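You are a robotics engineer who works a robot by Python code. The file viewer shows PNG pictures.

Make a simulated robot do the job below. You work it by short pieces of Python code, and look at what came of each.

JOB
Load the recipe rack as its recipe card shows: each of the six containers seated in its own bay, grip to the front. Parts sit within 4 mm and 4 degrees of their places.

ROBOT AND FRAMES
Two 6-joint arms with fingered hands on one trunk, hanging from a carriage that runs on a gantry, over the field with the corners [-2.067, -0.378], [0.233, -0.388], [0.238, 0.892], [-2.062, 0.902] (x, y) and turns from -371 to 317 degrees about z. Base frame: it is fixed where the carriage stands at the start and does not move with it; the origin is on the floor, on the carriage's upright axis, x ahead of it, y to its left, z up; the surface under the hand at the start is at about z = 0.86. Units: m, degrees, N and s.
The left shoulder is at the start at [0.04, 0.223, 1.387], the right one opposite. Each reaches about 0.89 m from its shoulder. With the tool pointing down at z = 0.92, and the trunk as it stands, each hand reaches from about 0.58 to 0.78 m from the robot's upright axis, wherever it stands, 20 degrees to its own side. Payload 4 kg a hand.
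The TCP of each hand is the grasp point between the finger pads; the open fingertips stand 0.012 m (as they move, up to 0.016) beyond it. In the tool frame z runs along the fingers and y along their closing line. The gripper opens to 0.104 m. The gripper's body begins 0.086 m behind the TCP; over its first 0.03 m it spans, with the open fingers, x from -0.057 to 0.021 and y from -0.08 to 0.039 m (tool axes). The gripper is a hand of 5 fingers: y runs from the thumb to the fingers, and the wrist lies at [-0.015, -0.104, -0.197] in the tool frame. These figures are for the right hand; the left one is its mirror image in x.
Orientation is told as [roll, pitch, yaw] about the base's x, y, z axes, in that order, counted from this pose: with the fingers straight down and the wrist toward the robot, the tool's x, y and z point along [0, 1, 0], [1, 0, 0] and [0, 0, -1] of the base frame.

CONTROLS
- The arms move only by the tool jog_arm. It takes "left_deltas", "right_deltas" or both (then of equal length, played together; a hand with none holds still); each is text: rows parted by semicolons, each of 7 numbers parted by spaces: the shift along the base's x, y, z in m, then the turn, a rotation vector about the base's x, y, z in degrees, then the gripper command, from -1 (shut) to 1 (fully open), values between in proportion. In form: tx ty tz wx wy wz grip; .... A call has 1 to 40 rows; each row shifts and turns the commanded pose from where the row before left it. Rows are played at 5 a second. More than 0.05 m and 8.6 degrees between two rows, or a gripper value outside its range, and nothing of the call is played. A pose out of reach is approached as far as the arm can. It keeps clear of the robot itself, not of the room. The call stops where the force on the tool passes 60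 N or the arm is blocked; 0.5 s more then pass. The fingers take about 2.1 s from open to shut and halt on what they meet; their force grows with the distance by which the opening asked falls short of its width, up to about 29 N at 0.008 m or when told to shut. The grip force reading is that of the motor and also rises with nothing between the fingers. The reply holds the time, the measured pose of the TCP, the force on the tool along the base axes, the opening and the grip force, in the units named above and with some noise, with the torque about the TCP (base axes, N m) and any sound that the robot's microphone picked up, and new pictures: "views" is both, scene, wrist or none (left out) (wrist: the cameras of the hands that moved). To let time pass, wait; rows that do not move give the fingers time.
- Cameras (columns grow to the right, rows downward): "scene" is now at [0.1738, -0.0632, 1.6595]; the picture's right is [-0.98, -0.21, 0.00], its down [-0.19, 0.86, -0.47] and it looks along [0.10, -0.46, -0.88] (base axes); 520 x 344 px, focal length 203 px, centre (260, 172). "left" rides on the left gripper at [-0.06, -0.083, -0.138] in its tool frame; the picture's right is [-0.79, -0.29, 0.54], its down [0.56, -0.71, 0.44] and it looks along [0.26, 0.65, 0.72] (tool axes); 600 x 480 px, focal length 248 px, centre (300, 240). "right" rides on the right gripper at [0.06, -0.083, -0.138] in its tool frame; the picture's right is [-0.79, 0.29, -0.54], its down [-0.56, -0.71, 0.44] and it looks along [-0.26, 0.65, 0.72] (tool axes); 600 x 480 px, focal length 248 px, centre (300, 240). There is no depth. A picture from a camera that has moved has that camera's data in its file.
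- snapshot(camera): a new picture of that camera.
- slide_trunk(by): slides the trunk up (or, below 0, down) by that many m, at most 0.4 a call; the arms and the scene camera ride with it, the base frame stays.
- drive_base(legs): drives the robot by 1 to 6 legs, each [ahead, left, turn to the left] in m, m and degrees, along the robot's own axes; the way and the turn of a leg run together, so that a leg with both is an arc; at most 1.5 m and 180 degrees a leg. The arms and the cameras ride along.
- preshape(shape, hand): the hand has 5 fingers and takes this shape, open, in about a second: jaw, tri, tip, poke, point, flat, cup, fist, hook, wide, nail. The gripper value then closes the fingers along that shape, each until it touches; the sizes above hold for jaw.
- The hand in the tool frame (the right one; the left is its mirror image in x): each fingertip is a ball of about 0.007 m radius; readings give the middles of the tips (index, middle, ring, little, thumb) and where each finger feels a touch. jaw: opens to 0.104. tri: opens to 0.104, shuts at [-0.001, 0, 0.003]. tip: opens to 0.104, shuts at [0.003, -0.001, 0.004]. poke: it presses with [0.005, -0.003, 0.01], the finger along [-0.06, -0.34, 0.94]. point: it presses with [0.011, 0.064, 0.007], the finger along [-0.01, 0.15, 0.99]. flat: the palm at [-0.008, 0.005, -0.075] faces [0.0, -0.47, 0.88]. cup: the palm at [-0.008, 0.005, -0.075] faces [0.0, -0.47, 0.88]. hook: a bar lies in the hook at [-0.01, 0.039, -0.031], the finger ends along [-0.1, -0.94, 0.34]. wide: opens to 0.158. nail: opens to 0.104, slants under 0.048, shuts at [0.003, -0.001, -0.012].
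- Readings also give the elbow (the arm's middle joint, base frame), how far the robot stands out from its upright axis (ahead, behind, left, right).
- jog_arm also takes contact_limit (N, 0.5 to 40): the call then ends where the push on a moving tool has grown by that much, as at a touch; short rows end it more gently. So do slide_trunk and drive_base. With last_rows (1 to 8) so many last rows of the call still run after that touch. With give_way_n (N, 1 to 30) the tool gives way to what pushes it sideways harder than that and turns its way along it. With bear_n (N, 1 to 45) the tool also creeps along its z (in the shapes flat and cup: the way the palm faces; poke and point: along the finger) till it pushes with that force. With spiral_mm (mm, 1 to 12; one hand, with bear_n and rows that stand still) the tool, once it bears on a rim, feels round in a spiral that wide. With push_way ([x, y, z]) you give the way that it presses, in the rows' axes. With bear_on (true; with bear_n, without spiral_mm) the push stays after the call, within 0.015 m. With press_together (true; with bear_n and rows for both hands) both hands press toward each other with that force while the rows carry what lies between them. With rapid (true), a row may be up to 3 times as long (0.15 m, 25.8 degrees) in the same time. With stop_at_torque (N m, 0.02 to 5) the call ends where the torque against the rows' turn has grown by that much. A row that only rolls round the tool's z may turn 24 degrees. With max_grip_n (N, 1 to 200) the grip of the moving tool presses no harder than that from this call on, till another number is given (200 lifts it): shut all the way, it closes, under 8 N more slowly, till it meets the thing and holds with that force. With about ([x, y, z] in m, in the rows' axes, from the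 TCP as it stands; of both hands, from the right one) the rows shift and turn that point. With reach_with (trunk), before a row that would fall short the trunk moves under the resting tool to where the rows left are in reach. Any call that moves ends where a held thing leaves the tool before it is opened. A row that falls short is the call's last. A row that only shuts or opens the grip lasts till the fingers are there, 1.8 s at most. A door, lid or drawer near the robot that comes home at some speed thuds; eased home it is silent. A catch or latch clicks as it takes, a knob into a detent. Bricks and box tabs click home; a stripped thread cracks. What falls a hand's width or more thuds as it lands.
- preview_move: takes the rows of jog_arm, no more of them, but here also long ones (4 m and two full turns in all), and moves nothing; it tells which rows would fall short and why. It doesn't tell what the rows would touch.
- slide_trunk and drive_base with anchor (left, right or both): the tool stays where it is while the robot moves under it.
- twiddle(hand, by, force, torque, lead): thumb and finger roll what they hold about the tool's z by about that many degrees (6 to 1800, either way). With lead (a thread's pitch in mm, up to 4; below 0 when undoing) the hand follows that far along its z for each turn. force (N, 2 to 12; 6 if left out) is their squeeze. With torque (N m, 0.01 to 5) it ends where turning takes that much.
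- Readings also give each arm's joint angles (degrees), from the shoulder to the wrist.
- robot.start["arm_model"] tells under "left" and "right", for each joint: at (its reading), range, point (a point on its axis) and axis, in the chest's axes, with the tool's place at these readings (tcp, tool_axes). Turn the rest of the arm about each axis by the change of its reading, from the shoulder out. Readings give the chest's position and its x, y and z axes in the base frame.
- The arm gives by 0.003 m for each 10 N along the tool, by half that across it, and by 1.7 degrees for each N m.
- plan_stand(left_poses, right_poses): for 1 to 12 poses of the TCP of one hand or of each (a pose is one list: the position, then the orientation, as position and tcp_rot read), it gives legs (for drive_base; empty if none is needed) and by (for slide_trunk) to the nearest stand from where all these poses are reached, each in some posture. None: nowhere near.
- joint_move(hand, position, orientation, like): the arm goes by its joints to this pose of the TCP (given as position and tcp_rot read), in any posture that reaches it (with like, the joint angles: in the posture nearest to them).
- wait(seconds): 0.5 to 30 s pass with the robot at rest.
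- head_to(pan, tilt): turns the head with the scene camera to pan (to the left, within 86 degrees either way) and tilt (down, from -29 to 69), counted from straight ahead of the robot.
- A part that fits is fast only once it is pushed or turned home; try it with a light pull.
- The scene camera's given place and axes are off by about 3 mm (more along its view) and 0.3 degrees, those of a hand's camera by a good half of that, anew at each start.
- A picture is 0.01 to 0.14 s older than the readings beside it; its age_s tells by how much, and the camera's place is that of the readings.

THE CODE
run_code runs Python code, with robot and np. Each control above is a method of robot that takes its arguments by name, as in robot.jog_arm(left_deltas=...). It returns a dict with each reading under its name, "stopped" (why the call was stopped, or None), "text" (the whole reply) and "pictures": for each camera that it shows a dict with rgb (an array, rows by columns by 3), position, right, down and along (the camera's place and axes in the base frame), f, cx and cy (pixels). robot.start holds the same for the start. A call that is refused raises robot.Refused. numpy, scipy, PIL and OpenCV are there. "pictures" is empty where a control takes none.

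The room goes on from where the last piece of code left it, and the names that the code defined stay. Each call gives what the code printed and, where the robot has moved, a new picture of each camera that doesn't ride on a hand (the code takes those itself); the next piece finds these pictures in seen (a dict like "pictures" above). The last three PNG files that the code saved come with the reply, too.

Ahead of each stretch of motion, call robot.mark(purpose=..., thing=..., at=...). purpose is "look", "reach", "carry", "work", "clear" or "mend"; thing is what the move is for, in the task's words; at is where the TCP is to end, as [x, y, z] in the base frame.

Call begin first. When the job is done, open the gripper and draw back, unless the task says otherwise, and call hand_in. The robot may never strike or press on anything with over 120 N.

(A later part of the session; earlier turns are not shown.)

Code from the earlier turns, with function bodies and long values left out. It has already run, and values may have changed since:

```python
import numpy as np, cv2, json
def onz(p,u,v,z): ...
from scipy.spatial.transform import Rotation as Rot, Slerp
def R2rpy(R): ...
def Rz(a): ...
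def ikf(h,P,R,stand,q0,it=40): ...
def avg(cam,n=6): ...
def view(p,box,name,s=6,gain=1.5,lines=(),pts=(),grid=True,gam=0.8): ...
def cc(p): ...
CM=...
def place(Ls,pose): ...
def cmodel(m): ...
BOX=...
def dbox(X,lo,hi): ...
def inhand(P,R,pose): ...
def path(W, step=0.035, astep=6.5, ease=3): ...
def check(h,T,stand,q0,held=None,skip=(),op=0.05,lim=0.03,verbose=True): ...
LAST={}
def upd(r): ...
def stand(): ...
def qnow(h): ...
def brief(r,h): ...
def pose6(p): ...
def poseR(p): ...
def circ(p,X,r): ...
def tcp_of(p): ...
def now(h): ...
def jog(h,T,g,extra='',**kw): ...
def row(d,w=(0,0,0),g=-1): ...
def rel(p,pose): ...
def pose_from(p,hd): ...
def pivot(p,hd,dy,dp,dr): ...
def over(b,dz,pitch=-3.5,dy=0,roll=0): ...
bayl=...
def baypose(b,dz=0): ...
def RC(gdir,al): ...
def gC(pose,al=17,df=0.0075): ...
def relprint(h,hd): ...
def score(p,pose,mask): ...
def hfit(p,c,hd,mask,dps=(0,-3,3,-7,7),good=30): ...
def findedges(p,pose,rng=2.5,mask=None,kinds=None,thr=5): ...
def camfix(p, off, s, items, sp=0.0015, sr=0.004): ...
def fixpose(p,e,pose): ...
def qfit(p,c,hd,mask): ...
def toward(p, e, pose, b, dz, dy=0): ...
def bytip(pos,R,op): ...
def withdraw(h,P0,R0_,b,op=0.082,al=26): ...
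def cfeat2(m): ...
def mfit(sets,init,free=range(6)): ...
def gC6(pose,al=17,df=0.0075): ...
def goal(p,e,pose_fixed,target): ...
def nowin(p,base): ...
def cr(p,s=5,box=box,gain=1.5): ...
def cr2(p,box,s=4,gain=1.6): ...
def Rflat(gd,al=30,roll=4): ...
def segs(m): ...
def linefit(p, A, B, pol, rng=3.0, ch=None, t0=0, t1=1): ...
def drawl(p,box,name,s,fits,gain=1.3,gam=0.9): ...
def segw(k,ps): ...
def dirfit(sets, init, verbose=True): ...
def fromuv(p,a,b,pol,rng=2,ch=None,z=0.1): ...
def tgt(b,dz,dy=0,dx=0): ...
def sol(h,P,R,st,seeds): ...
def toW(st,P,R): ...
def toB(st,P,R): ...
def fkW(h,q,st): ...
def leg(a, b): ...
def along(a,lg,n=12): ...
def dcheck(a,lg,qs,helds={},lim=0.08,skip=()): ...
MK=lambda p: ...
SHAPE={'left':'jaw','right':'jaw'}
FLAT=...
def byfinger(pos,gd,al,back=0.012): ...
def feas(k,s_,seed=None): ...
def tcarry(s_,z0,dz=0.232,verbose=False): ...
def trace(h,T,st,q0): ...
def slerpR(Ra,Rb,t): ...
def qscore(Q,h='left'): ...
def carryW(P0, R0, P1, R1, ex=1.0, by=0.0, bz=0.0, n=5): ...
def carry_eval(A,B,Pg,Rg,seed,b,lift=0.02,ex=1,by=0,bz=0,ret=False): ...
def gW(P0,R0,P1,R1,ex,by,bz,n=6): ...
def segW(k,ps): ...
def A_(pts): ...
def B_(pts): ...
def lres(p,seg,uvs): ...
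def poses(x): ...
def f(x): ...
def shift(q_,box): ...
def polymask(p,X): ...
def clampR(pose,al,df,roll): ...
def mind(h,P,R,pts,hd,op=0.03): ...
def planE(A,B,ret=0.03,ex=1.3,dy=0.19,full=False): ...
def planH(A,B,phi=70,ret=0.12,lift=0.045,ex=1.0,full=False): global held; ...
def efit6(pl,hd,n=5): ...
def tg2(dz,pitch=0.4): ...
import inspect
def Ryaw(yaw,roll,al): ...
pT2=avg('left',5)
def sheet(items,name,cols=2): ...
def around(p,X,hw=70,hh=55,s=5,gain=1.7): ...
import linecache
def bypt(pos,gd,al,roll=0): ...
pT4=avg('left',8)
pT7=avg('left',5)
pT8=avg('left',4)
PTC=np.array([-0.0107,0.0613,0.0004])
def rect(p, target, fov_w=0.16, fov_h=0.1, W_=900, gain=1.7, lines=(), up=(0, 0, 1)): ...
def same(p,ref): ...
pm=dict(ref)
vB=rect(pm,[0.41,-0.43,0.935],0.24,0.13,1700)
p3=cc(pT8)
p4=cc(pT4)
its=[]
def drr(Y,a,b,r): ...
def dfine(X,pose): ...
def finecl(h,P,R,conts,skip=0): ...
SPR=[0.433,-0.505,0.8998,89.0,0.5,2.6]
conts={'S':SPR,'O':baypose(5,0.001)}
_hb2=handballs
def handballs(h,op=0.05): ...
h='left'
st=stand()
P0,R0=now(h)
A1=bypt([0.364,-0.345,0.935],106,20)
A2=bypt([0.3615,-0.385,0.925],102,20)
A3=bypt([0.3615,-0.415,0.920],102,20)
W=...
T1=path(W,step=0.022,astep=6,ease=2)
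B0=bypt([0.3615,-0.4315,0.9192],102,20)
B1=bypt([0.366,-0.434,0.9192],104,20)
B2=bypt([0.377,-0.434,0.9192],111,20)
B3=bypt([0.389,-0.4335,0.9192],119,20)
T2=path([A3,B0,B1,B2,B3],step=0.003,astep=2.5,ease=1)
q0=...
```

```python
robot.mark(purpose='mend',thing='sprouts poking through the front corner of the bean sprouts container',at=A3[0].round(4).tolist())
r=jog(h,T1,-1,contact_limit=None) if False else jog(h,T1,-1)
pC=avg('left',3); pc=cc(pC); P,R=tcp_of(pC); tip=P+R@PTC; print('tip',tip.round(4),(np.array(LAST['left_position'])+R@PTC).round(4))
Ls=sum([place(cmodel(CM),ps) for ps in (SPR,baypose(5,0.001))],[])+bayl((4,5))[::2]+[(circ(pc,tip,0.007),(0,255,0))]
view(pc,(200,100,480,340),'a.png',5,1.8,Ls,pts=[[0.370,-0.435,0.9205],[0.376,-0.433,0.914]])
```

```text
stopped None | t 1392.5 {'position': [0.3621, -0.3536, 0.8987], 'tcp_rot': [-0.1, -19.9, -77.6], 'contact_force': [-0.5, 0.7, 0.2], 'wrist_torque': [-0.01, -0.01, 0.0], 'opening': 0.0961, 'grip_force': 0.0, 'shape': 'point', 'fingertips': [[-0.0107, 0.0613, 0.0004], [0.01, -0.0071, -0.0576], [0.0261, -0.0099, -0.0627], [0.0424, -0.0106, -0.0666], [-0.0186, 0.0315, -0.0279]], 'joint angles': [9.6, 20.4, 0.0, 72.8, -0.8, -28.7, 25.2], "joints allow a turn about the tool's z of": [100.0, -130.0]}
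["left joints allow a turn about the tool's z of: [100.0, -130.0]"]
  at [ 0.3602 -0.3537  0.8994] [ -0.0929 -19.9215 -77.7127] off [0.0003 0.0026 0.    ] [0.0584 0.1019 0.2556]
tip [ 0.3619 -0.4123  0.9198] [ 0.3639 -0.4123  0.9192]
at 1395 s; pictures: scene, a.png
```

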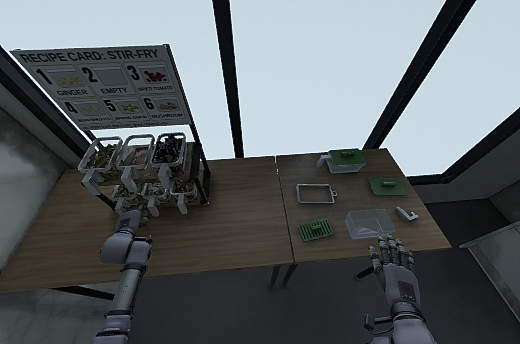

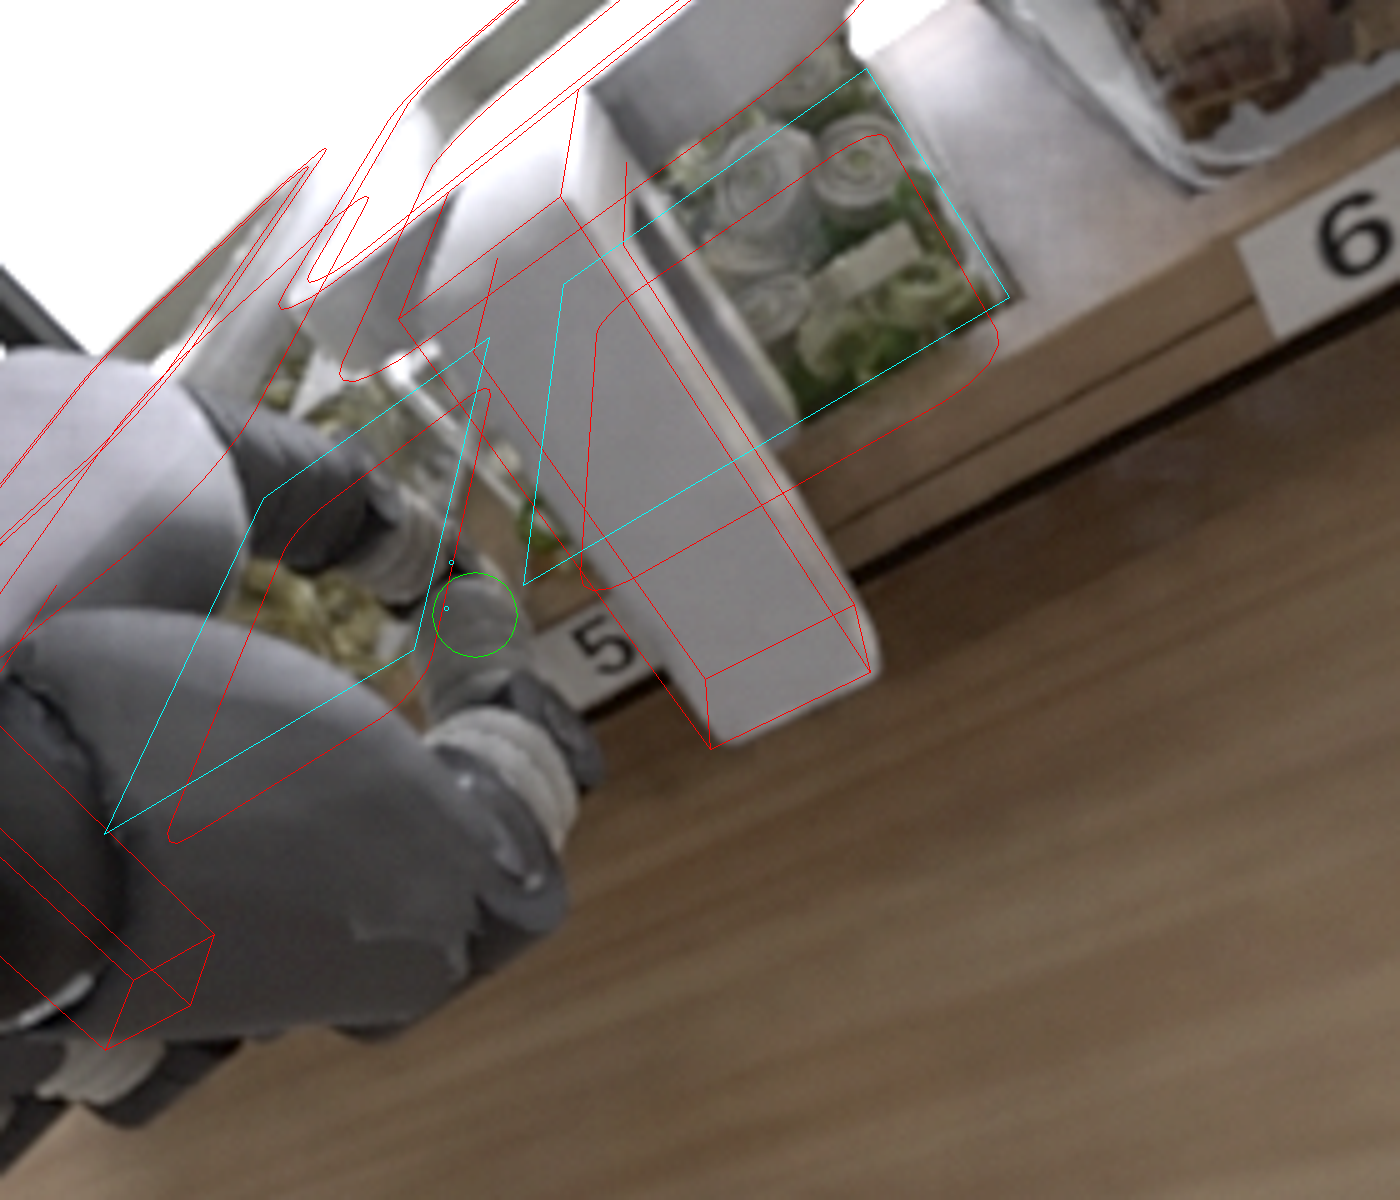

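```python
ps_=[now('left') for i in range(4)]; P0=np.mean([p[0] for p in ps_]+[P],0); R0=ps_[0][1]; print((P0+R0@PTC).round(4))
dx=np.array([-0.0012,0,0])
T2=path([(P0,R0)]+[(b[0]+dx,b[1]) for b in (B0,B1,B2,B3)],step=0.0035,astep=2.5,ease=1)
robot.mark(purpose='mend',thing='sprouts poking through the front corner of the bean sprouts container, pushed back in',at=T2[-1][0].round(4).tolist())
r=jog(h,T2,-1,contact_limit=6)
print(r['text'].split('right_')[0])
pC=avg('left',3); pc=cc(pC); P,R=tcp_of(pC); tip=P+R@PTC; print('tip',tip.round(4))
view(pc,(200,100,480,340),'a.png',5,1.8,[(circ(pc,tip,0.007),(0,255,0))]+bayl((4,5))[::2])
```

```text
[ 0.3619 -0.4123  0.9198]
stopped stopped in row 8 (left hand): the force on the tool changed by as much as was asked; the commanded pose now lies on the row's line, as far along as the tool got | t 1403.8 {'position': [0.3621, -0.3729, 0.8958], 'tcp_rot': [-0.4, -20.3, -77.1], 'contact_force': [0.8, 5.9, 1.3], 'wrist_torque': [-0.11, 0.03, 0.01], 'opening': 0.0961, 'grip_force': 0.2, 'shape': 'point', 'fingertips': [[-0.0113, 0.0588, 0.0021], [0.01, -0.0071, -0.0576], [0.0261, -0.0099, -0.0627], [0.0424, -0.0106, -0.0666], [-0.0186, 0.0315, -0.0279]], 'touch': [[-0.0145, 0.0613, 0.0086], None, None, None, None], 'joint angles': [13.6, 19.2, 0.0, 67.4, -1.4, -26.8, 24.4], "joints allow a turn about the tool's z of": [90.0, -110.0]}
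["left joints allow a turn about the tool's z of: [90.0, -110.0]", "stopped in row 8 (left hand): the force on the tool changed by as much as was asked; the commanded pose now lies on the row's line, as far along as the tool got"]
  at [ 0.3617 -0.3728  0.8972] [ -0.2297 -20.2435 -77.135 ] off [-0.0074  0.005  -0.0014] [ -0.3055   0.1148 -16.214 ]
t: 1403.8
left_position: [0.3621, -0.3729, 0.8958]
left_tcp_rot: [-0.4, -20.3, -77.1]
left_contact_force: [0.8, 5.9, 1.3]
left_wrist_torque: [-0.11, 0.03, 0.01]
left_opening: 0.0961
left_grip_force: 0.2
left_shape: point
left_fingertips: [[-0.0113, 0.0588, 0.0021], [0.01, -0.0071, -0.0576], [0.0261, -0.0099, -0.0627], [0.0424, -0.0106, -0.0666], [-0.0186, 0.0315, -0.0279]]
left_touch: [[-0.0145, 0.0613, 0.0086], -, -, -, -]
left_joint angles: [13.6, 19.2, 0.0, 67.4, -1.4, -26.8, 24.4]
left_elbow: [0.2621, 0.0955, 1.0935]

tip [ 0.3626 -0.4289  0.9155]
at 1406 s; pictures: scene, a.png
```

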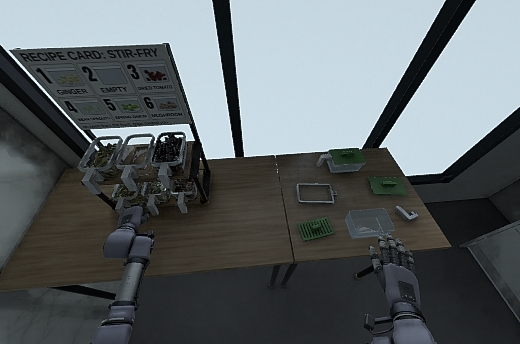

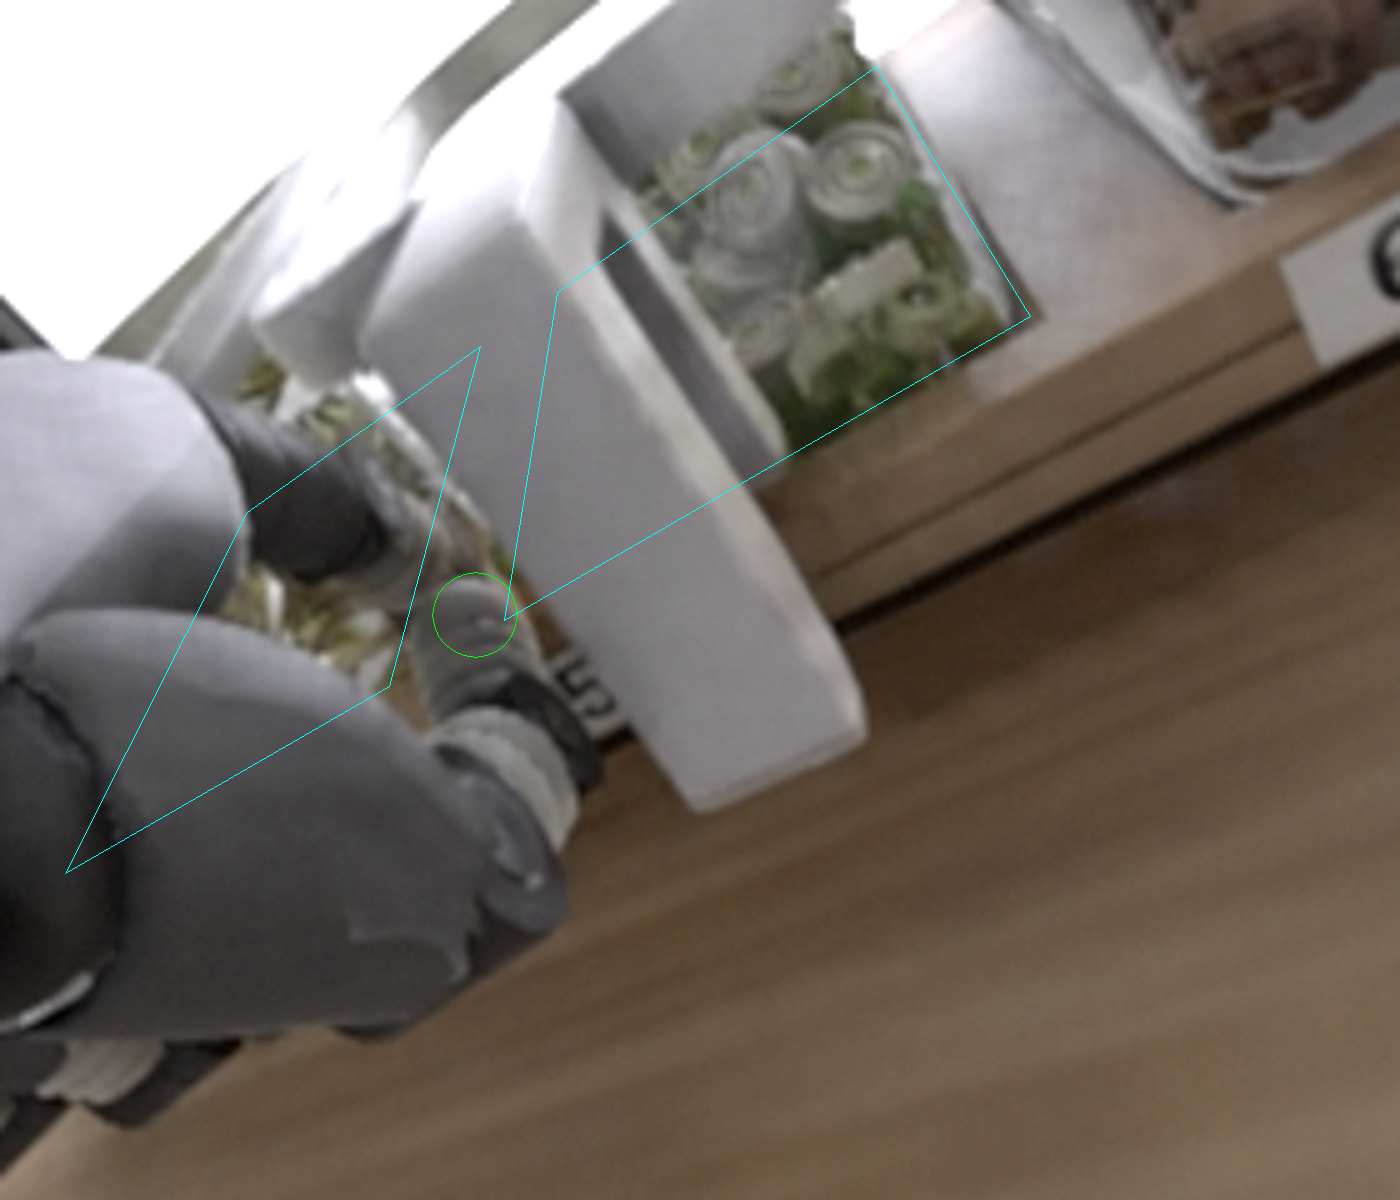

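```python
def meanpose(h,n=5):
    ps_=[now(h) for i in range(n)]; return np.mean([p[0] for p in ps_],0),Rot.from_matrix([p[1] for p in ps_]).mean().as_matrix(),np.std([p[0] for p in ps_],0)
r=upd(robot.wait(seconds=0.5)); brief(r,'left')
P0,R0,sd=meanpose('left'); print(P0,sd,R2rpy(R0),(P0+R0@PTC).round(4),(P0+R0@np.array(LAST['left_fingertips'][0])).round(4))
```

```text
stopped None | t 1411.2 {'position': [0.3606, -0.3716, 0.8936], 'tcp_rot': [-0.4, -20.1, -76.6], 'contact_force': [0.3, 11.7, 0.6], 'mean force': [0.15, 10.1, 0.42], 'wrist_torque': [-0.23, 0.01, -0.02], 'opening': 0.0961, 'grip_force': 0.1, 'shape': 'point', 'fingertips': [[-0.0109, 0.0602, -0.0002], [0.01, -0.0071, -0.0576], [0.0261, -0.0099, -0.0627], [0.0424, -0.0106, -0.0666], [-0.0186, 0.0315, -0.0279]], 'touch': [[-0.0152, 0.0648, 0.0062], None, None, None, None], 'joint angles': [13.7, 19.0, 0.0, 67.0, -2.4, -26.8, 25.5]}
[ 0.3604 -0.3701  0.894 ] [0.0004 0.0005 0.0008] [ -0.3522 -20.2278 -76.7254] [ 0.3632 -0.4286  0.9149] [ 0.3627 -0.4275  0.915 ]
at 1414 s; pictures: scene
```

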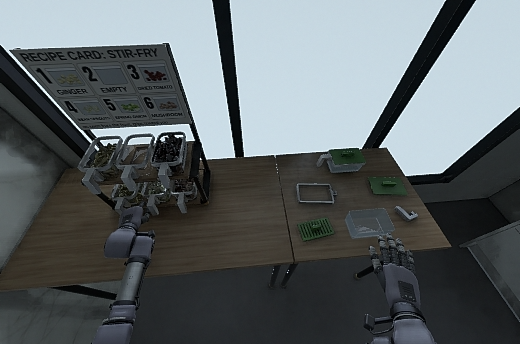

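```python
r=upd(robot.jog_arm(left_deltas=row((0.0005,0.002,0.002))+'; '+row((0.0005,0.001,0.002)))); brief(r,'left')
P0,R0,sd=meanpose('left',4); print(P0,sd,R2rpy(R0),(P0+R0@PTC).round(4))
pC=avg('left',3); pc=cc(pC); P,R=tcp_of(pC); tip=P+R@PTC
Ls=sum([place(cmodel(CM),ps) for ps in (SPR,baypose(5,0.001))],[])+bayl((4,5))[::2]+[(circ(pc,tip,0.007),(0,255,0))]
view(pc,(200,100,480,340),'a.png',5,1.8,Ls,pts=[[0.370,-0.435,0.9205],[0.376,-0.433,0.914]])
```

```text
stopped None | t 1419.6 {'position': [0.3613, -0.3663, 0.8969], 'tcp_rot': [-0.4, -20.2, -76.7], 'contact_force': [0.1, 9.8, -1.6], 'wrist_torque': [-0.16, 0.01, -0.03], 'opening': 0.0, 'grip_force': 0.1, 'shape': 'point', 'fingertips': [[-0.012, 0.0648, -0.0003], [0.01, -0.0071, -0.0576], [0.0261, -0.0099, -0.0627], [0.0424, -0.0106, -0.0666], [-0.0186, 0.0315, -0.0279]], 'touch': [[-0.0164, 0.0707, 0.0036], None, None, None, None], 'joint angles': [12.6, 19.4, 0.0, 69.0, -2.3, -27.6, 25.9], "joints allow a turn about the tool's z of": [90.0, -110.0]}
["left joints allow a turn about the tool's z of: [90.0, -110.0]"]
[ 0.361  -0.3676  0.899 ] [0.0001 0.0002 0.0006] [ -0.3675 -20.0899 -76.7216] [ 0.3638 -0.4262  0.9197]
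at 1424 s; pictures: scene, a.png
```

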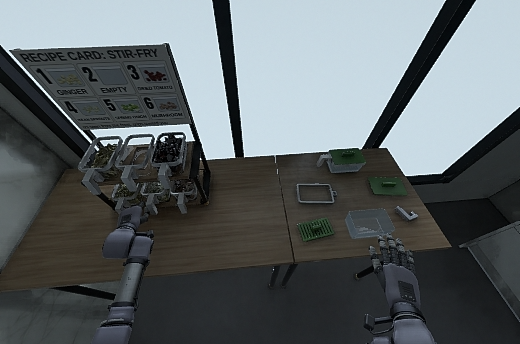

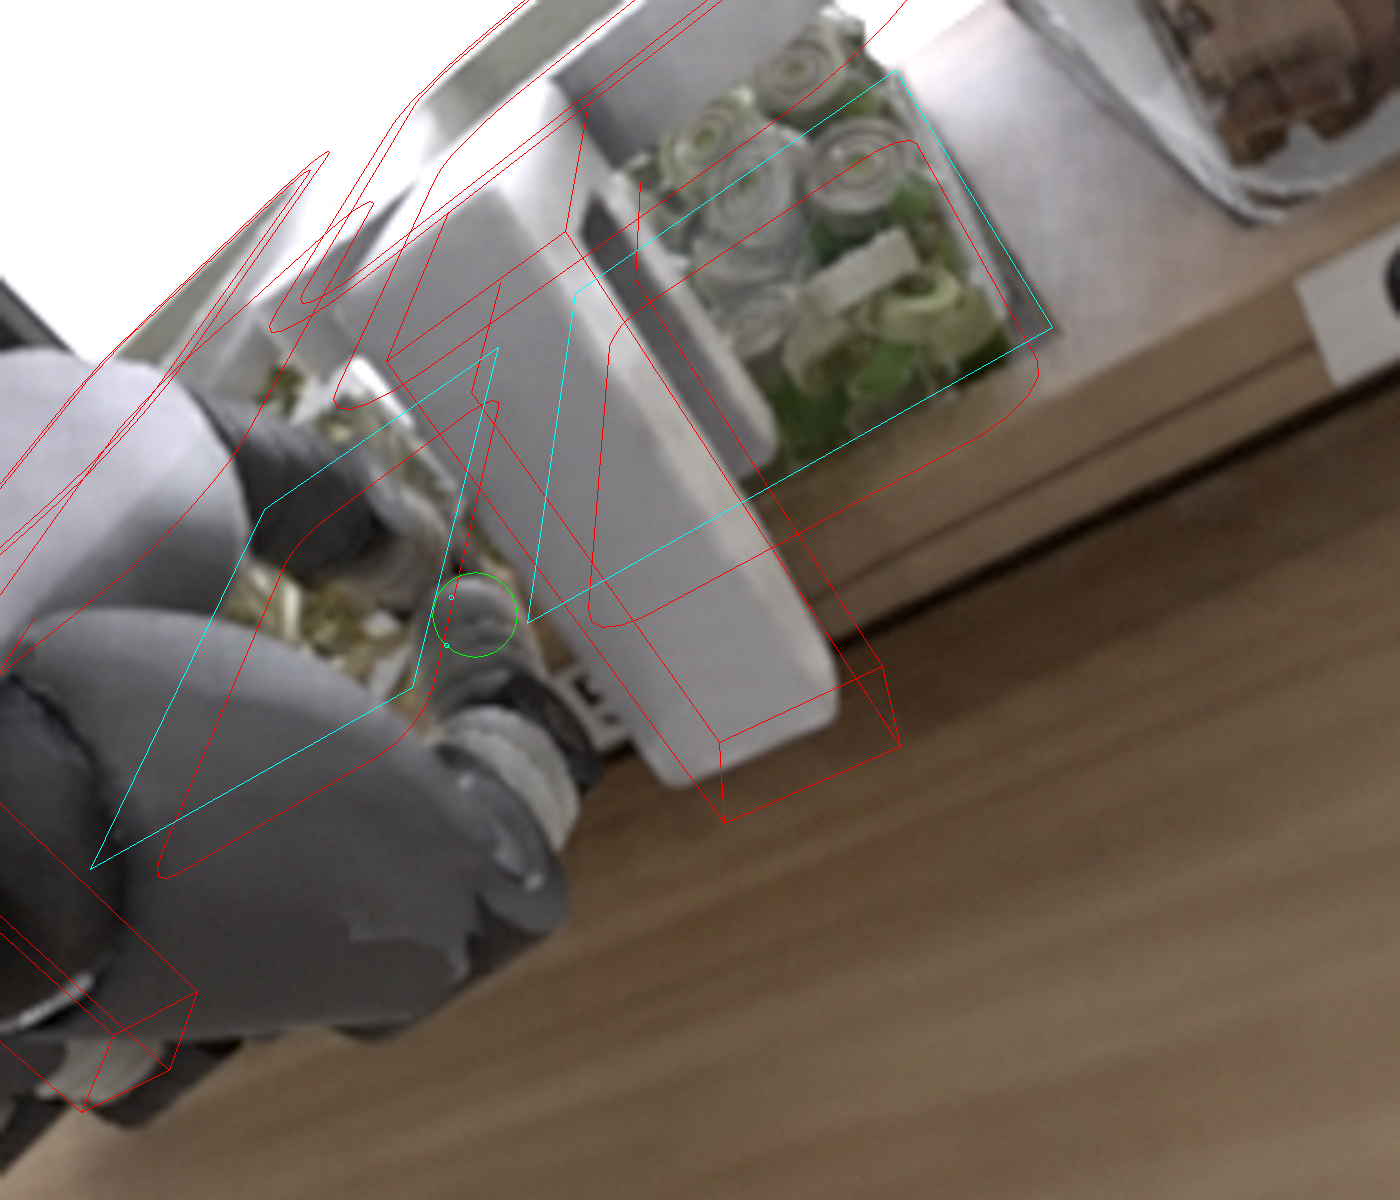

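```python
r=upd(robot.jog_arm(left_deltas='; '.join([row((0.0005,0.004,-0.001)),row((0.0005,0.005,0.0)),row((0.0,0.004,0.001))]))); brief(r,'left')
P0,R0,sd=meanpose('left',4); print(P0,sd,R2rpy(R0),(P0+R0@np.array(LAST['left_fingertips'][0])).round(4))
pC=avg('left',3); pc=cc(pC); P,R=tcp_of(pC); tip=P+R@PTC
Ls=sum([place(cmodel(CM),ps) for ps in (SPR,baypose(5,0.001))],[])+bayl((4,5))[::2]+[(circ(pc,tip,0.007),(0,255,0))]
view(pc,(200,60,480,340),'a.png',5,1.8,Ls,pts=[[0.370,-0.435,0.9205],[0.376,-0.433,0.914]])
```

```text
stopped None | t 1429.2 {'position': [0.3617, -0.3593, 0.901], 'tcp_rot': [-0.3, -20.3, -76.7], 'contact_force': [-0.3, -0.6, 0.4], 'wrist_torque': [0.01, -0.01, 0.0], 'opening': 0.0, 'grip_force': 0.0, 'shape': 'point', 'fingertips': [[-0.012, 0.0721, -0.0061], [0.01, -0.0071, -0.0576], [0.0261, -0.0099, -0.0627], [0.0424, -0.0106, -0.0666], [-0.0186, 0.0315, -0.0279]], 'joint angles': [10.5, 20.0, 0.0, 71.8, -2.3, -28.5, 26.7], "joints allow a turn about the tool's z of": [100.0, -130.0]}
["left joints allow a turn about the tool's z of: [100.0, -130.0]"]
[ 0.3621 -0.3606  0.9002] [0. 0. 0.] [ -0.1913 -20.1843 -76.8419] [ 0.3653 -0.4272  0.9309]
at 1433 s; pictures: scene, a.png
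```

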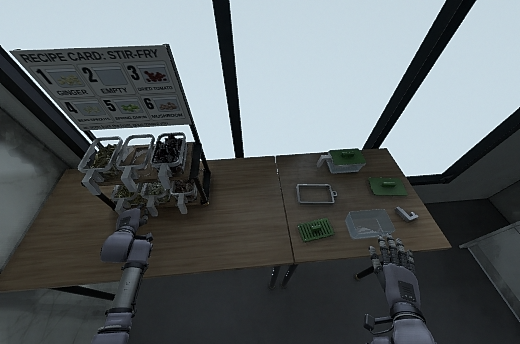

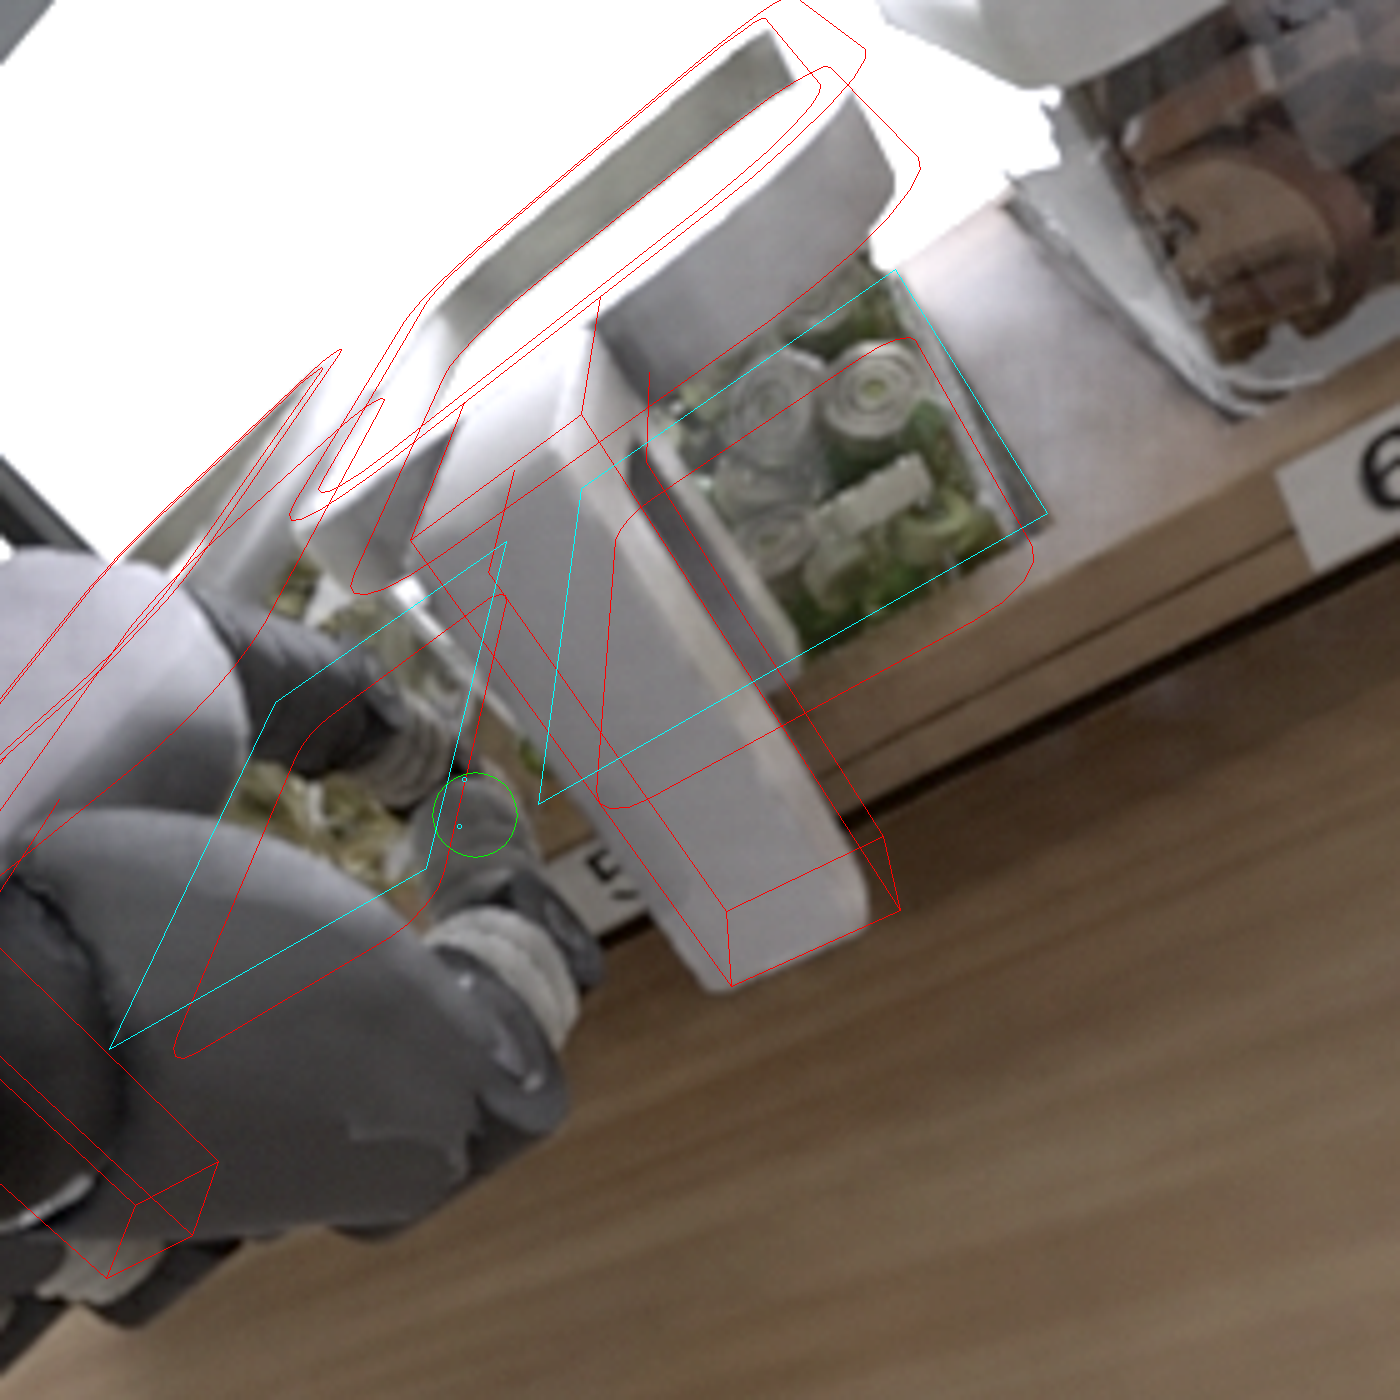

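```python
hits=[]
for i in range(1,260):
    s=''.join(linecache.getlines('code%d'%i))
    if 'max_grip_n' in s and ('gC(' in s or 'clampR(' in s or 'G(' in s): hits.append(i)
print(hits)
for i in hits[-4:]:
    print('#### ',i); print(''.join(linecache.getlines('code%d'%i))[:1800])
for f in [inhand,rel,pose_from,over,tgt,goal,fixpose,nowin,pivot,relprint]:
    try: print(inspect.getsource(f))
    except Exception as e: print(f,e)
```

```text
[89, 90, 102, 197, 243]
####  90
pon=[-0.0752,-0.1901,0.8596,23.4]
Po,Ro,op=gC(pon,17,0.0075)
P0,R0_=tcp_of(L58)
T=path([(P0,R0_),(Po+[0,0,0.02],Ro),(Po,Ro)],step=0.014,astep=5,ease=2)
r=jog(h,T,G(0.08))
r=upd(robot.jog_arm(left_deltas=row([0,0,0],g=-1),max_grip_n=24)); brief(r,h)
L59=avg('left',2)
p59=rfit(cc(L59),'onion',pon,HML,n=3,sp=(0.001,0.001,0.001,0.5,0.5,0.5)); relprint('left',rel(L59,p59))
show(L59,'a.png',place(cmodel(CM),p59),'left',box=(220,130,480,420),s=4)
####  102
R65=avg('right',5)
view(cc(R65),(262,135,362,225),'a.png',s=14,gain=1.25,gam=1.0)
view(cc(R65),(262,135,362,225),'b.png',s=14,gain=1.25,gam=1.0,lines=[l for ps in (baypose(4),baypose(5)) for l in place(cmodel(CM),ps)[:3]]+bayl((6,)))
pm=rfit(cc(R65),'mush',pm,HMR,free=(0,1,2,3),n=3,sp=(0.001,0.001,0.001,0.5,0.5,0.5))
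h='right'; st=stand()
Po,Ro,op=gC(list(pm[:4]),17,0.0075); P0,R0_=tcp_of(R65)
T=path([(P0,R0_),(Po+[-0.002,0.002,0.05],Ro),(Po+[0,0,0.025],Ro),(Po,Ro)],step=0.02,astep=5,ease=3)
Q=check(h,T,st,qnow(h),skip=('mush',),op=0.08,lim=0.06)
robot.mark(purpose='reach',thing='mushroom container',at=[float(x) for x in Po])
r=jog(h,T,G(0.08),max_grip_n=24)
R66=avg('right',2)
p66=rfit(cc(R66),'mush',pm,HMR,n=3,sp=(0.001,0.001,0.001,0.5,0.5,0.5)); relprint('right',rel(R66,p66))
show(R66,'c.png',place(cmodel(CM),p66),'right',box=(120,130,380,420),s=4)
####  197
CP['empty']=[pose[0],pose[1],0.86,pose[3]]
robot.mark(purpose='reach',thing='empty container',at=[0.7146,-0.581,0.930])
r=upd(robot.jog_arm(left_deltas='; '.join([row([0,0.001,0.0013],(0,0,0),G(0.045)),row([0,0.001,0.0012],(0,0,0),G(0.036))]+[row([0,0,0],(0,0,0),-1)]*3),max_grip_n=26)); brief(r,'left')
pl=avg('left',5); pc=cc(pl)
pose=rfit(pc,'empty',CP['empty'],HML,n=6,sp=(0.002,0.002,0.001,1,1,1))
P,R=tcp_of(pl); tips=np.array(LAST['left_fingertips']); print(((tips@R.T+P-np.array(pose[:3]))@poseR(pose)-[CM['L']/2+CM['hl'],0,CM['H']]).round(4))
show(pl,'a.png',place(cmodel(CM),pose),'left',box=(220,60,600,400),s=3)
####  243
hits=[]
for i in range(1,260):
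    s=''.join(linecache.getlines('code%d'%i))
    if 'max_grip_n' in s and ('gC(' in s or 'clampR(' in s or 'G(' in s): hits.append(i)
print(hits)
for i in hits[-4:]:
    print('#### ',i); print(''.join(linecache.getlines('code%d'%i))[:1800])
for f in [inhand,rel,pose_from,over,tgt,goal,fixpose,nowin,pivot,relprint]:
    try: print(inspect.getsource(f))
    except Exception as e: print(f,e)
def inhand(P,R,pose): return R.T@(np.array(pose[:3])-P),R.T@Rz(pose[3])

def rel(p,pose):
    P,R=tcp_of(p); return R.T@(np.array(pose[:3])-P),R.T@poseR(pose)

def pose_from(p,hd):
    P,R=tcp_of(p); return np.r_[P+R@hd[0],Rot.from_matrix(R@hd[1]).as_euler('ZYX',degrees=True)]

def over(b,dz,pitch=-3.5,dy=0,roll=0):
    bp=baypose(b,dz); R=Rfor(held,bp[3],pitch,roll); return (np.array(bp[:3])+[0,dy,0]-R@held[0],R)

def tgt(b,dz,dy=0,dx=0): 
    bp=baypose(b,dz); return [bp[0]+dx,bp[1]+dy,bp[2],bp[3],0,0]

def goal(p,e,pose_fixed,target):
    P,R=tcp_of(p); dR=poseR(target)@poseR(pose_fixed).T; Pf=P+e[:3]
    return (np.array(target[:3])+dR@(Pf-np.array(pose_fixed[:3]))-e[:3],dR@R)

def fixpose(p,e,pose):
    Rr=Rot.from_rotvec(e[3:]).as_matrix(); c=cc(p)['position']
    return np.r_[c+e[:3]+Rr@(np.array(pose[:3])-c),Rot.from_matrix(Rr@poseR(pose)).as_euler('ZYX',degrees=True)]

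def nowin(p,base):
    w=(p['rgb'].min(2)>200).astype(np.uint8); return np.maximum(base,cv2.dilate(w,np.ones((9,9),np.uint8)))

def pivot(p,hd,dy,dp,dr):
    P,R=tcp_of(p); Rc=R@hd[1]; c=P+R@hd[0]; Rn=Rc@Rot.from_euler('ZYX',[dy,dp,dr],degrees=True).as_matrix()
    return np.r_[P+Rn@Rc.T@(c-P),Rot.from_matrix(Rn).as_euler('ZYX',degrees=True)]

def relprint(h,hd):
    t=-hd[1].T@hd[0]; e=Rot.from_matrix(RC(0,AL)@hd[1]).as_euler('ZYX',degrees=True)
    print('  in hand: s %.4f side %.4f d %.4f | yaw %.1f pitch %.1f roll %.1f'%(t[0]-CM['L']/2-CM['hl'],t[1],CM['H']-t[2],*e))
at 1433 s; pictures: none, as the robot has not moved
```

```python
st=stand(); print(st)
Pg,Rg,wd=gC(baypose(4,0.002),17,0.0075); print(Pg,wd); hdN=inhand(Pg,Rg,baypose(4,0.002))
for z in (1.40,1.34,1.28):
    s2=[st[0],st[1],st[2],z]; q=qnow('left'); out=[]
    for d in ([0,0.09,0.04],[0,0,0.045],[0,0,0],[0,0.1,0.025],[-0.04,0.2,0.02],[-0.15,0.23,0.02]):
        q,e,pts,m=ikf('left',Pg+d,Rg,s2,q); out.append(q.round().astype(int).tolist())
    print(z,out)
def lhold(pose,hd=None):
    hd=hd or hdN; R=poseR(pose6(pose))@hd[1].T; return np.array(pose[:3])-R@hd[0],R
def fist(pose,X,gap,zc=0.012,al=0,yaw=0):
    # the right fist's face toward the container's right wall
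    Rc=Rz(pose[3]); R=RC(pose[3]+90+yaw,al); pt=np.array(pose[:3])+Rc@np.array([X,0.044+gap,zc]); return pt-R@np.array([-0.02,0.041,-0.045]),R
res=[]
for x in (-0.1,-0.04,0.0,0.1,0.2):
  for y in (-0.33,-0.28,-0.24):
    for yaw in (35,50,65):
        pose=[x,y,0.92,yaw]; P,R=lhold(pose); ql,el,_,_=ikf('left',P,R,st,[0,10,0,100,20,-50,-20])
        sc=[]
        for X in (-0.045,0.06):
            P2,R2=fist(pose,X,0); qr,er,_,_=ikf('right',P2,R2,st,[10,10,0,90,-20,-60,-30]); sc.append(qscore(qr[None],'right')-1e4*er)
        res.append((min(qscore(ql[None])-1e4*el,*sc),x,y,yaw,ql.round().astype(int).tolist(),qr.round().astype(int).tolist()))
for r_ in sorted(res,reverse=True)[:14]: print(r_)
```

```text
[-0.0594, 0.2714, -95.50877600253176, 1.4032]
[ 0.432  -0.4023  0.9581] 0.06213545865318845
1.4 [[-2, 47, 0, 93, 37, -37, 13], [22, 35, 0, 73, 38, -44, -7], [23, 33, 0, 65, 40, -38, -13], [-4, 46, 0, 93, 36, -35, 13], [-32, 57, 0, 107, 3, -23, 58], [-27, 32, 0, 123, 2, -43, 33]]
1.34 [[-4, 55, 0, 100, 38, -40, 21], [23, 39, 0, 80, 38, -51, -1], [22, 36, 0, 75, 38, -46, -5], [-7, 55, 0, 100, 36, -38, 23], [-40, 73, 0, 111, -9, -23, 84], [-59, 97, 0, 125, -31, -46, 125]]
1.28 [[-6, 67, 0, 106, 41, -40, 31], [25, 42, 0, 86, 39, -58, 2], [23, 40, 0, 82, 38, -53, 0], [-11, 68, 0, 106, 38, -36, 36], [-35, 77, 0, 131, 39, -30, 40], [-31, 59, 0, 139, 5, -53, 59]]
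(np.float64(-14.19307689179208), -0.1, -0.33, 50, [4, -21, 0, 109, 13, -69, -41], [11, -26, 0, 86, 4, -75, -56])
(np.float64(-14.394032534276102), -0.04, -0.33, 65, [-2, -24, 0, 114, 1, -62, -32], [16, -26, 0, 78, 8, -80, -66])
(np.float64(-17.6518090646406), -0.1, -0.28, 50, [-4, -26, 0, 117, 11, -71, -46], [2, -30, 0, 96, 2, -78, -60])
(np.float64(-17.953057234432666), -0.04, -0.28, 65, [-11, -30, 0, 122, 1, -62, -39], [7, -30, 0, 89, 5, -83, -70])
(np.float64(-18.862540654445773), 0.0, -0.33, 65, [-3, -15, 0, 116, 7, -63, -28], [17, -31, 0, 74, 4, -76, -66])
(np.float64(-20.704746534080385), -0.1, -0.24, 50, [-11, -31, 0, 123, 10, -73, -51], [-5, -33, 0, 103, 0, -79, -64])
(np.float64(-21.517999604521755), -0.04, -0.33, 50, [3, -9, 0, 112, 22, -71, -37], [11, -33, 0, 80, -3, -70, -55])
(np.float64(-21.72556027924943), -0.1, -0.33, 35, [11, -9, 0, 103, 31, -77, -47], [7, -34, 0, 85, -9, -64, -43])
(np.float64(-22.925576955149634), -0.04, -0.24, 65, [-18, -35, 0, 127, 2, -62, -45], [0, -33, 0, 96, 2, -85, -74])
(np.float64(-23.11229309203506), 0.0, -0.28, 65, [-11, -20, 0, 124, 7, -64, -32], [7, -35, 0, 85, 0, -79, -70])
(np.float64(-23.369696479542725), -0.1, -0.33, 65, [-2, -35, 0, 108, -7, -57, -36], [16, -19, 0, 82, 16, -84, -67])
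(np.float64(-25.697996079183028), 0.0, -0.33, 50, [2, 0, 0, 114, 29, -69, -33], [11, -38, 0, 76, -8, -65, -53])
(np.float64(-26.073161148403493), -0.04, -0.28, 50, [-5, -12, 0, 121, 21, -72, -39], [1, -38, 0, 90, -6, -71, -61])
(np.float64(-26.236491768945484), -0.1, -0.28, 35, [3, -11, 0, 113, 29, -80, -48], [-2, -38, 0, 94, -11, -65, -49])
at 1433 s; pictures: none, as the robot has not moved
```

```python
SHAPE['left']='flat'; h='left'; st=stand()
S0=baypose(4,0.001); contsP={'S':S0,'O':baypose(5,0.001),'E':baypose(2),'Gi':baypose(1)}
FL_=FLAT*[-1,1,1]
def pressat(xy,gd,al,roll,contsP=contsP):
    R=Rflat(gd,al,roll); P=np.array([xy[0],xy[1],1.03])-R@FL_[1]; B=handballs(h)
    for k in range(8):
        d=dfine(B[:,:3]@R.T+P,S0); 
        X=B[:,:3]@R.T+P; Y=(X-np.array(S0[:3]))@Rz(S0[3]); ring=np.abs(drr(Y,CM['L']/2-0.0032,CM['W']/2-0.0032,0.02))-0.0032
        dd=np.hypot(np.maximum(ring,0),np.maximum(Y[:,2]-CM['H'],0))-B[:,3]; dd=np.minimum(dd,d['handle']-B[:,3]); P=P-[0,0,dd.min()]
    return P,R,X[dd<0.0015],dd
_hb3=handballs
def handballs(h,op=0.05):
    B=_hb3(h,op)
    if SHAPE[h]!='flat': return B
    ex=[]
    for f in range(4):
        for k in range(5):
            for s in (1/3,2/3): ex.append(B[8*f+k]*(1-s)+B[8*f+k+1]*s)
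    return np.r_[B[:-3],ex,B[-3:]]
out=[]
for gd in (70,80,100,110,120,130):
  for al in (22,27,31):
    for x in (0.37,0.385,0.40,0.415):
      for y in (-0.525,-0.545):
        for roll in (-5,0,5):
            P,R,C,dd=pressat([x,y],gd,al,roll); o=finecl(h,P,R,{k:v for k,v in contsP.items() if k!='S'}); o2=finecl(h,P+[0,0,0.02],R,{k:v for k,v in contsP.items() if k in('E','Gi')})
            c=C.mean(0); mo=min(v[0] for k,v in o.items() if k[0]=='O' and k!='Obody'); mu=min(v[0] for v in o2.values())
            if len(C) and abs(c[0]-0.384)<0.006 and -0.535<c[1]<-0.495:
                q,e,_,_=ikf(h,P,R,st,qnow(h)); out.append((round(min(mo,mu),4),gd,al,x,y,roll,c.round(3).tolist(),len(C),mo,mu,q.round().astype(int).tolist(),round(e,3)))
for o in sorted(out,reverse=True)[:25]: print(o)
SHAPE['left']='point'
```

```text
(0.0072, 70, 22, 0.4, -0.525, -5, [0.382, -0.504, 0.98], 2, 0.0072, 0.0081, [39, 33, 0, 37, 83, -47, -66], np.float64(0.036))
(0.0072, 70, 22, 0.4, -0.545, -5, [0.382, -0.524, 0.98], 2, 0.0072, 0.0072, [42, 32, 0, 32, 81, -47, -68], np.float64(0.055))
(0.0057, 80, 22, 0.4, -0.545, -5, [0.379, -0.525, 0.981], 3, 0.0057, 0.0143, [44, 29, 0, 29, 75, -36, -61], np.float64(0.01))
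(0.0056, 100, 22, 0.415, -0.525, -5, [0.389, -0.516, 0.98], 2, 0.0056, 0.0374, [28, 22, 0, 52, 21, -23, 4], np.float64(0.0))
(0.0056, 80, 22, 0.4, -0.525, -5, [0.379, -0.505, 0.981], 3, 0.0056, 0.0277, [38, 31, 0, 37, 74, -36, -56], np.float64(0.0))
(0.0052, 110, 22, 0.415, -0.525, -5, [0.387, -0.521, 0.98], 2, 0.0052, 0.0286, [28, 17, 0, 48, -11, -21, 37], np.float64(0.0))
(0.005, 130, 22, 0.385, -0.525, -5, [0.383, -0.523, 0.981], 2, 0.005, 0.0161, [36, 8, 0, 34, -56, -34, 85], np.float64(0.0))
(0.005, 120, 22, 0.385, -0.525, -5, [0.384, -0.522, 0.981], 2, 0.005, 0.0132, [30, 11, 0, 45, -40, -28, 65], np.float64(0.0))
(0.005, 110, 22, 0.385, -0.525, -5, [0.384, -0.522, 0.981], 2, 0.005, 0.0205, [27, 14, 0, 52, -16, -24, 40], np.float64(0.0))
(0.005, 100, 22, 0.385, -0.525, -5, [0.385, -0.522, 0.981], 2, 0.005, 0.0335, [26, 19, 0, 57, 13, -25, 11], np.float64(0.0))
(0.005, 80, 22, 0.385, -0.525, -5, [0.386, -0.522, 0.981], 2, 0.005, 0.0241, [33, 30, 0, 46, 68, -36, -47], np.float64(0.0))
(0.005, 70, 22, 0.385, -0.525, -5, [0.386, -0.522, 0.981], 2, 0.005, 0.0205, [39, 32, 0, 36, 80, -45, -65], np.float64(0.019))
(0.0048, 70, 22, 0.4, -0.525, 0, [0.381, -0.504, 0.98], 2, 0.0048, 0.0104, [39, 33, 0, 37, 80, -44, -69], np.float64(0.026))
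(0.0048, 70, 22, 0.4, -0.545, 0, [0.381, -0.524, 0.98], 2, 0.0048, 0.0093, [42, 31, 0, 34, 79, -44, -70], np.float64(0.045))
(0.004, 80, 27, 0.385, -0.525, -5, [0.386, -0.519, 0.981], 3, 0.004, 0.04, [34, 30, 0, 41, 81, -32, -60], np.float64(0.0))
(0.0038, 120, 22, 0.415, -0.525, -5, [0.387, -0.525, 0.98], 2, 0.0038, 0.0147, [32, 14, 0, 40, -39, -24, 66], np.float64(0.0))
(0.0037, 110, 22, 0.415, -0.525, 0, [0.387, -0.521, 0.98], 2, 0.0037, 0.0239, [29, 17, 0, 47, -18, -22, 39], np.float64(0.0))
(0.0036, 120, 22, 0.415, -0.525, 0, [0.387, -0.526, 0.98], 2, 0.0036, 0.0109, [32, 13, 0, 39, -42, -26, 64], np.float64(0.0))
(0.0035, 130, 22, 0.415, -0.525, -5, [0.386, -0.528, 0.981], 3, 0.0035, 0.0098, [37, 11, 0, 29, -57, -30, 87], np.float64(0.0))
(0.0035, 100, 22, 0.415, -0.525, 0, [0.388, -0.516, 0.98], 2, 0.0035, 0.0374, [28, 21, 0, 52, 13, -22, 7], np.float64(0.0))
(0.0033, 130, 22, 0.415, -0.525, 0, [0.386, -0.528, 0.981], 3, 0.0033, 0.0081, [38, 11, 0, 28, -59, -33, 84], np.float64(0.0))
(0.0033, 80, 22, 0.4, -0.525, 0, [0.379, -0.505, 0.981], 3, 0.0033, 0.0265, [35, 30, 0, 43, 68, -34, -52], np.float64(0.0))
(0.0033, 80, 22, 0.4, -0.545, 0, [0.379, -0.525, 0.981], 3, 0.0033, 0.0125, [48, 29, 0, 21, 77, -33, -71], np.float64(0.002))
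(0.0031, 130, 22, 0.4, -0.525, -5, [0.388, -0.511, 0.981], 3, 0.0031, 0.0155, [37, 10, 0, 31, -57, -32, 86], np.float64(0.0))
(0.0031, 130, 22, 0.4, -0.545, -5, [0.388, -0.531, 0.981], 3, 0.0031, 0.0084, [45, 10, 0, 16, -70, -27, 100], np.float64(0.0))
at 1433 s; pictures: none, as the robot has not moved
```

```python
h='left'; st=stand(); P0,R0,_=meanpose(h,2); q0=qnow(h)
SHAPE['left']='flat'
for gd,al,x,y,roll in ((115,22,0.405,-0.535,-3),(115,21,0.41,-0.535,-3),(118,21,0.412,-0.533,-4),(115,20,0.408,-0.54,-4)):
    P,R,C,dd=pressat([x,y],gd,al,roll); o=finecl(h,P,R,{k:v for k,v in contsP.items() if k!='S'}); q,e,_,_=ikf(h,P,R,st,q0)
    print(gd,al,x,y,roll,P.round(4),C.round(3).tolist(),{k:v for k,v in o.items() if v[0]<0.02},q.round(),'2nd',np.sort(dd)[:12].round(4))
Pp,Rp,C,dd=pressat([0.41,-0.535],115,21,-3)
Pb=np.array([0.335,-0.262,0.952])
SHAPE['left']='point'
Ta=path([(P0,R0),(P0+[-0.004,0.04,0.006],R0),(Pb,Rp)],step=0.025,astep=5,ease=2); Q=check(h,Ta,st,q0,lim=-1); w={}
for i,(P,R) in enumerate(Ta):
    for k,v in finecl(h,P,R,contsP).items():
        if v[0]<w.get(k,(0.012,))[0]: w[k]=(v[0],v[1],i)
print(w); SHAPE['left']='flat'
Tb=path([(Pb,Rp),(Pp+[-0.006,0.08,0.025],Rp),(Pp+[0,0,0.016],Rp)],step=0.03,astep=5,ease=3); Q=check(h,Tb,st,Q[-1],lim=-1); w={}
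for i,(P,R) in enumerate(Tb):
    for k,v in finecl(h,P,R,contsP).items():
        if v[0]<w.get(k,(0.025,))[0]: w[k]=(v[0],v[1],i)
print(w); SHAPE['left']='point'
s=''.join([''.join(linecache.getlines('code%d'%i)) for i in range(100,160) if 'bear_n' in ''.join(linecache.getlines('code%d'%i))]); print([l for l in s.split('\n') if 'bear_n' in l])
```

```text
115 22 0.405 -0.535 -3 [ 0.3548 -0.4581  0.9191] [[0.378, -0.536, 0.98]] {'Obody': (0.0042, 35), 'Orim': (0.0036, 35), 'Ohandle': (0.0036, 35)} [ 32.  14.   0.  40. -33. -21.  56.] 2nd [0.     0.0015 0.0032 0.0036 0.0039 0.004  0.0046 0.005  0.0051 0.0058 0.0069 0.007 ]
115 21 0.41 -0.535 -3 [ 0.3595 -0.4572  0.9208] [[0.383, -0.536, 0.98], [0.381, -0.53, 0.981]] {'Obody': (0.006, 32), 'Orim': (0.006, 32), 'Ohandle': (0.0061, 35), 'Ehandle': (0.0199, 78)} [ 33.  14.   0.  41. -28. -23.  51.] 2nd [-0.      0.001   0.0021  0.0034  0.0053  0.0067  0.0069  0.0071  0.0072  0.0073  0.008   0.0083]
118 21 0.412 -0.533 -4 [ 0.3566 -0.4584  0.9206] [[0.385, -0.535, 0.98], [0.383, -0.53, 0.981]] {'Obody': (0.0063, 35), 'Orim': (0.0061, 35), 'Ohandle': (0.0061, 35), 'Ehandle': (0.0176, 78)} [ 33.  14.   0.  39. -34. -24.  59.] 2nd [-0.      0.001   0.002   0.0031  0.0049  0.0063  0.0066  0.0067  0.0068  0.0075  0.0075  0.0088]
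115 20 0.408 -0.54 -4 [ 0.3563 -0.4617  0.9221] [[0.381, -0.541, 0.98], [0.379, -0.536, 0.981]] {'Obody': (0.0072, 32), 'Orim': (0.0064, 1), 'Ohandle': (0.0083, 35), 'Ehandle': (0.0132, 78)} [ 34.  14.   0.  40. -25. -23.  49.] 2nd [-0.      0.0011  0.0026  0.0042  0.006   0.006   0.0062  0.0062  0.0067  0.007   0.0079  0.0083]
n 8 margin 42 err 0.0000 qmin [ -8.  19.   0.  71. -20. -45.  26.] qmax [ 11.  22.   0. 100.  -2. -28.  52.] maxstep 6.0 
    {}
{'Shandle': (0.0093, 25, 0), 'Ohandle': (0.0081, 34, 0), 'lowboard': (0.003, 0, 0)}
n 10 margin 38 err 0.0001 qmin [ -8.  15.   0.  46. -24. -45.  44.] qmax [ 31.  19.   0. 100. -17. -27.  52.] maxstep 9.0 
    {}
{'Shandle': (0.0207, 24, 7), 'Sbody': (0.0117, 8, 10), 'Srim': (0.0117, 8, 10), 'Orim': (0.0209, 38, 10), 'Obody': (0.022, 32, 10), 'Ohandle': (0.0221, 35, 10), 'Ehandle': (0.0118, 77, 10)}
["r=upd(robot.jog_arm(right_deltas='; '.join([row([0,0,0],g=1)]*15),bear_n=16,push_way=[0,0,-1])); brief(r,h)", "show(R77,'b.png',place(cmodel(CM),p77),'right',box=(20,60,440,420),s=3)r=upd(robot.jog_arm(right_deltas='; '.join([row([0,0,0],g=1)]*15),bear_n=23,push_way=[0,0,-1])); brief(r,h)", "r=upd(robot.jog_arm(right_deltas='; '.join(rs),bear_n=23,push_way=[0,0,-1])); brief(r,h)"]
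at 1438 s; pictures: none, as the robot has not moved
```

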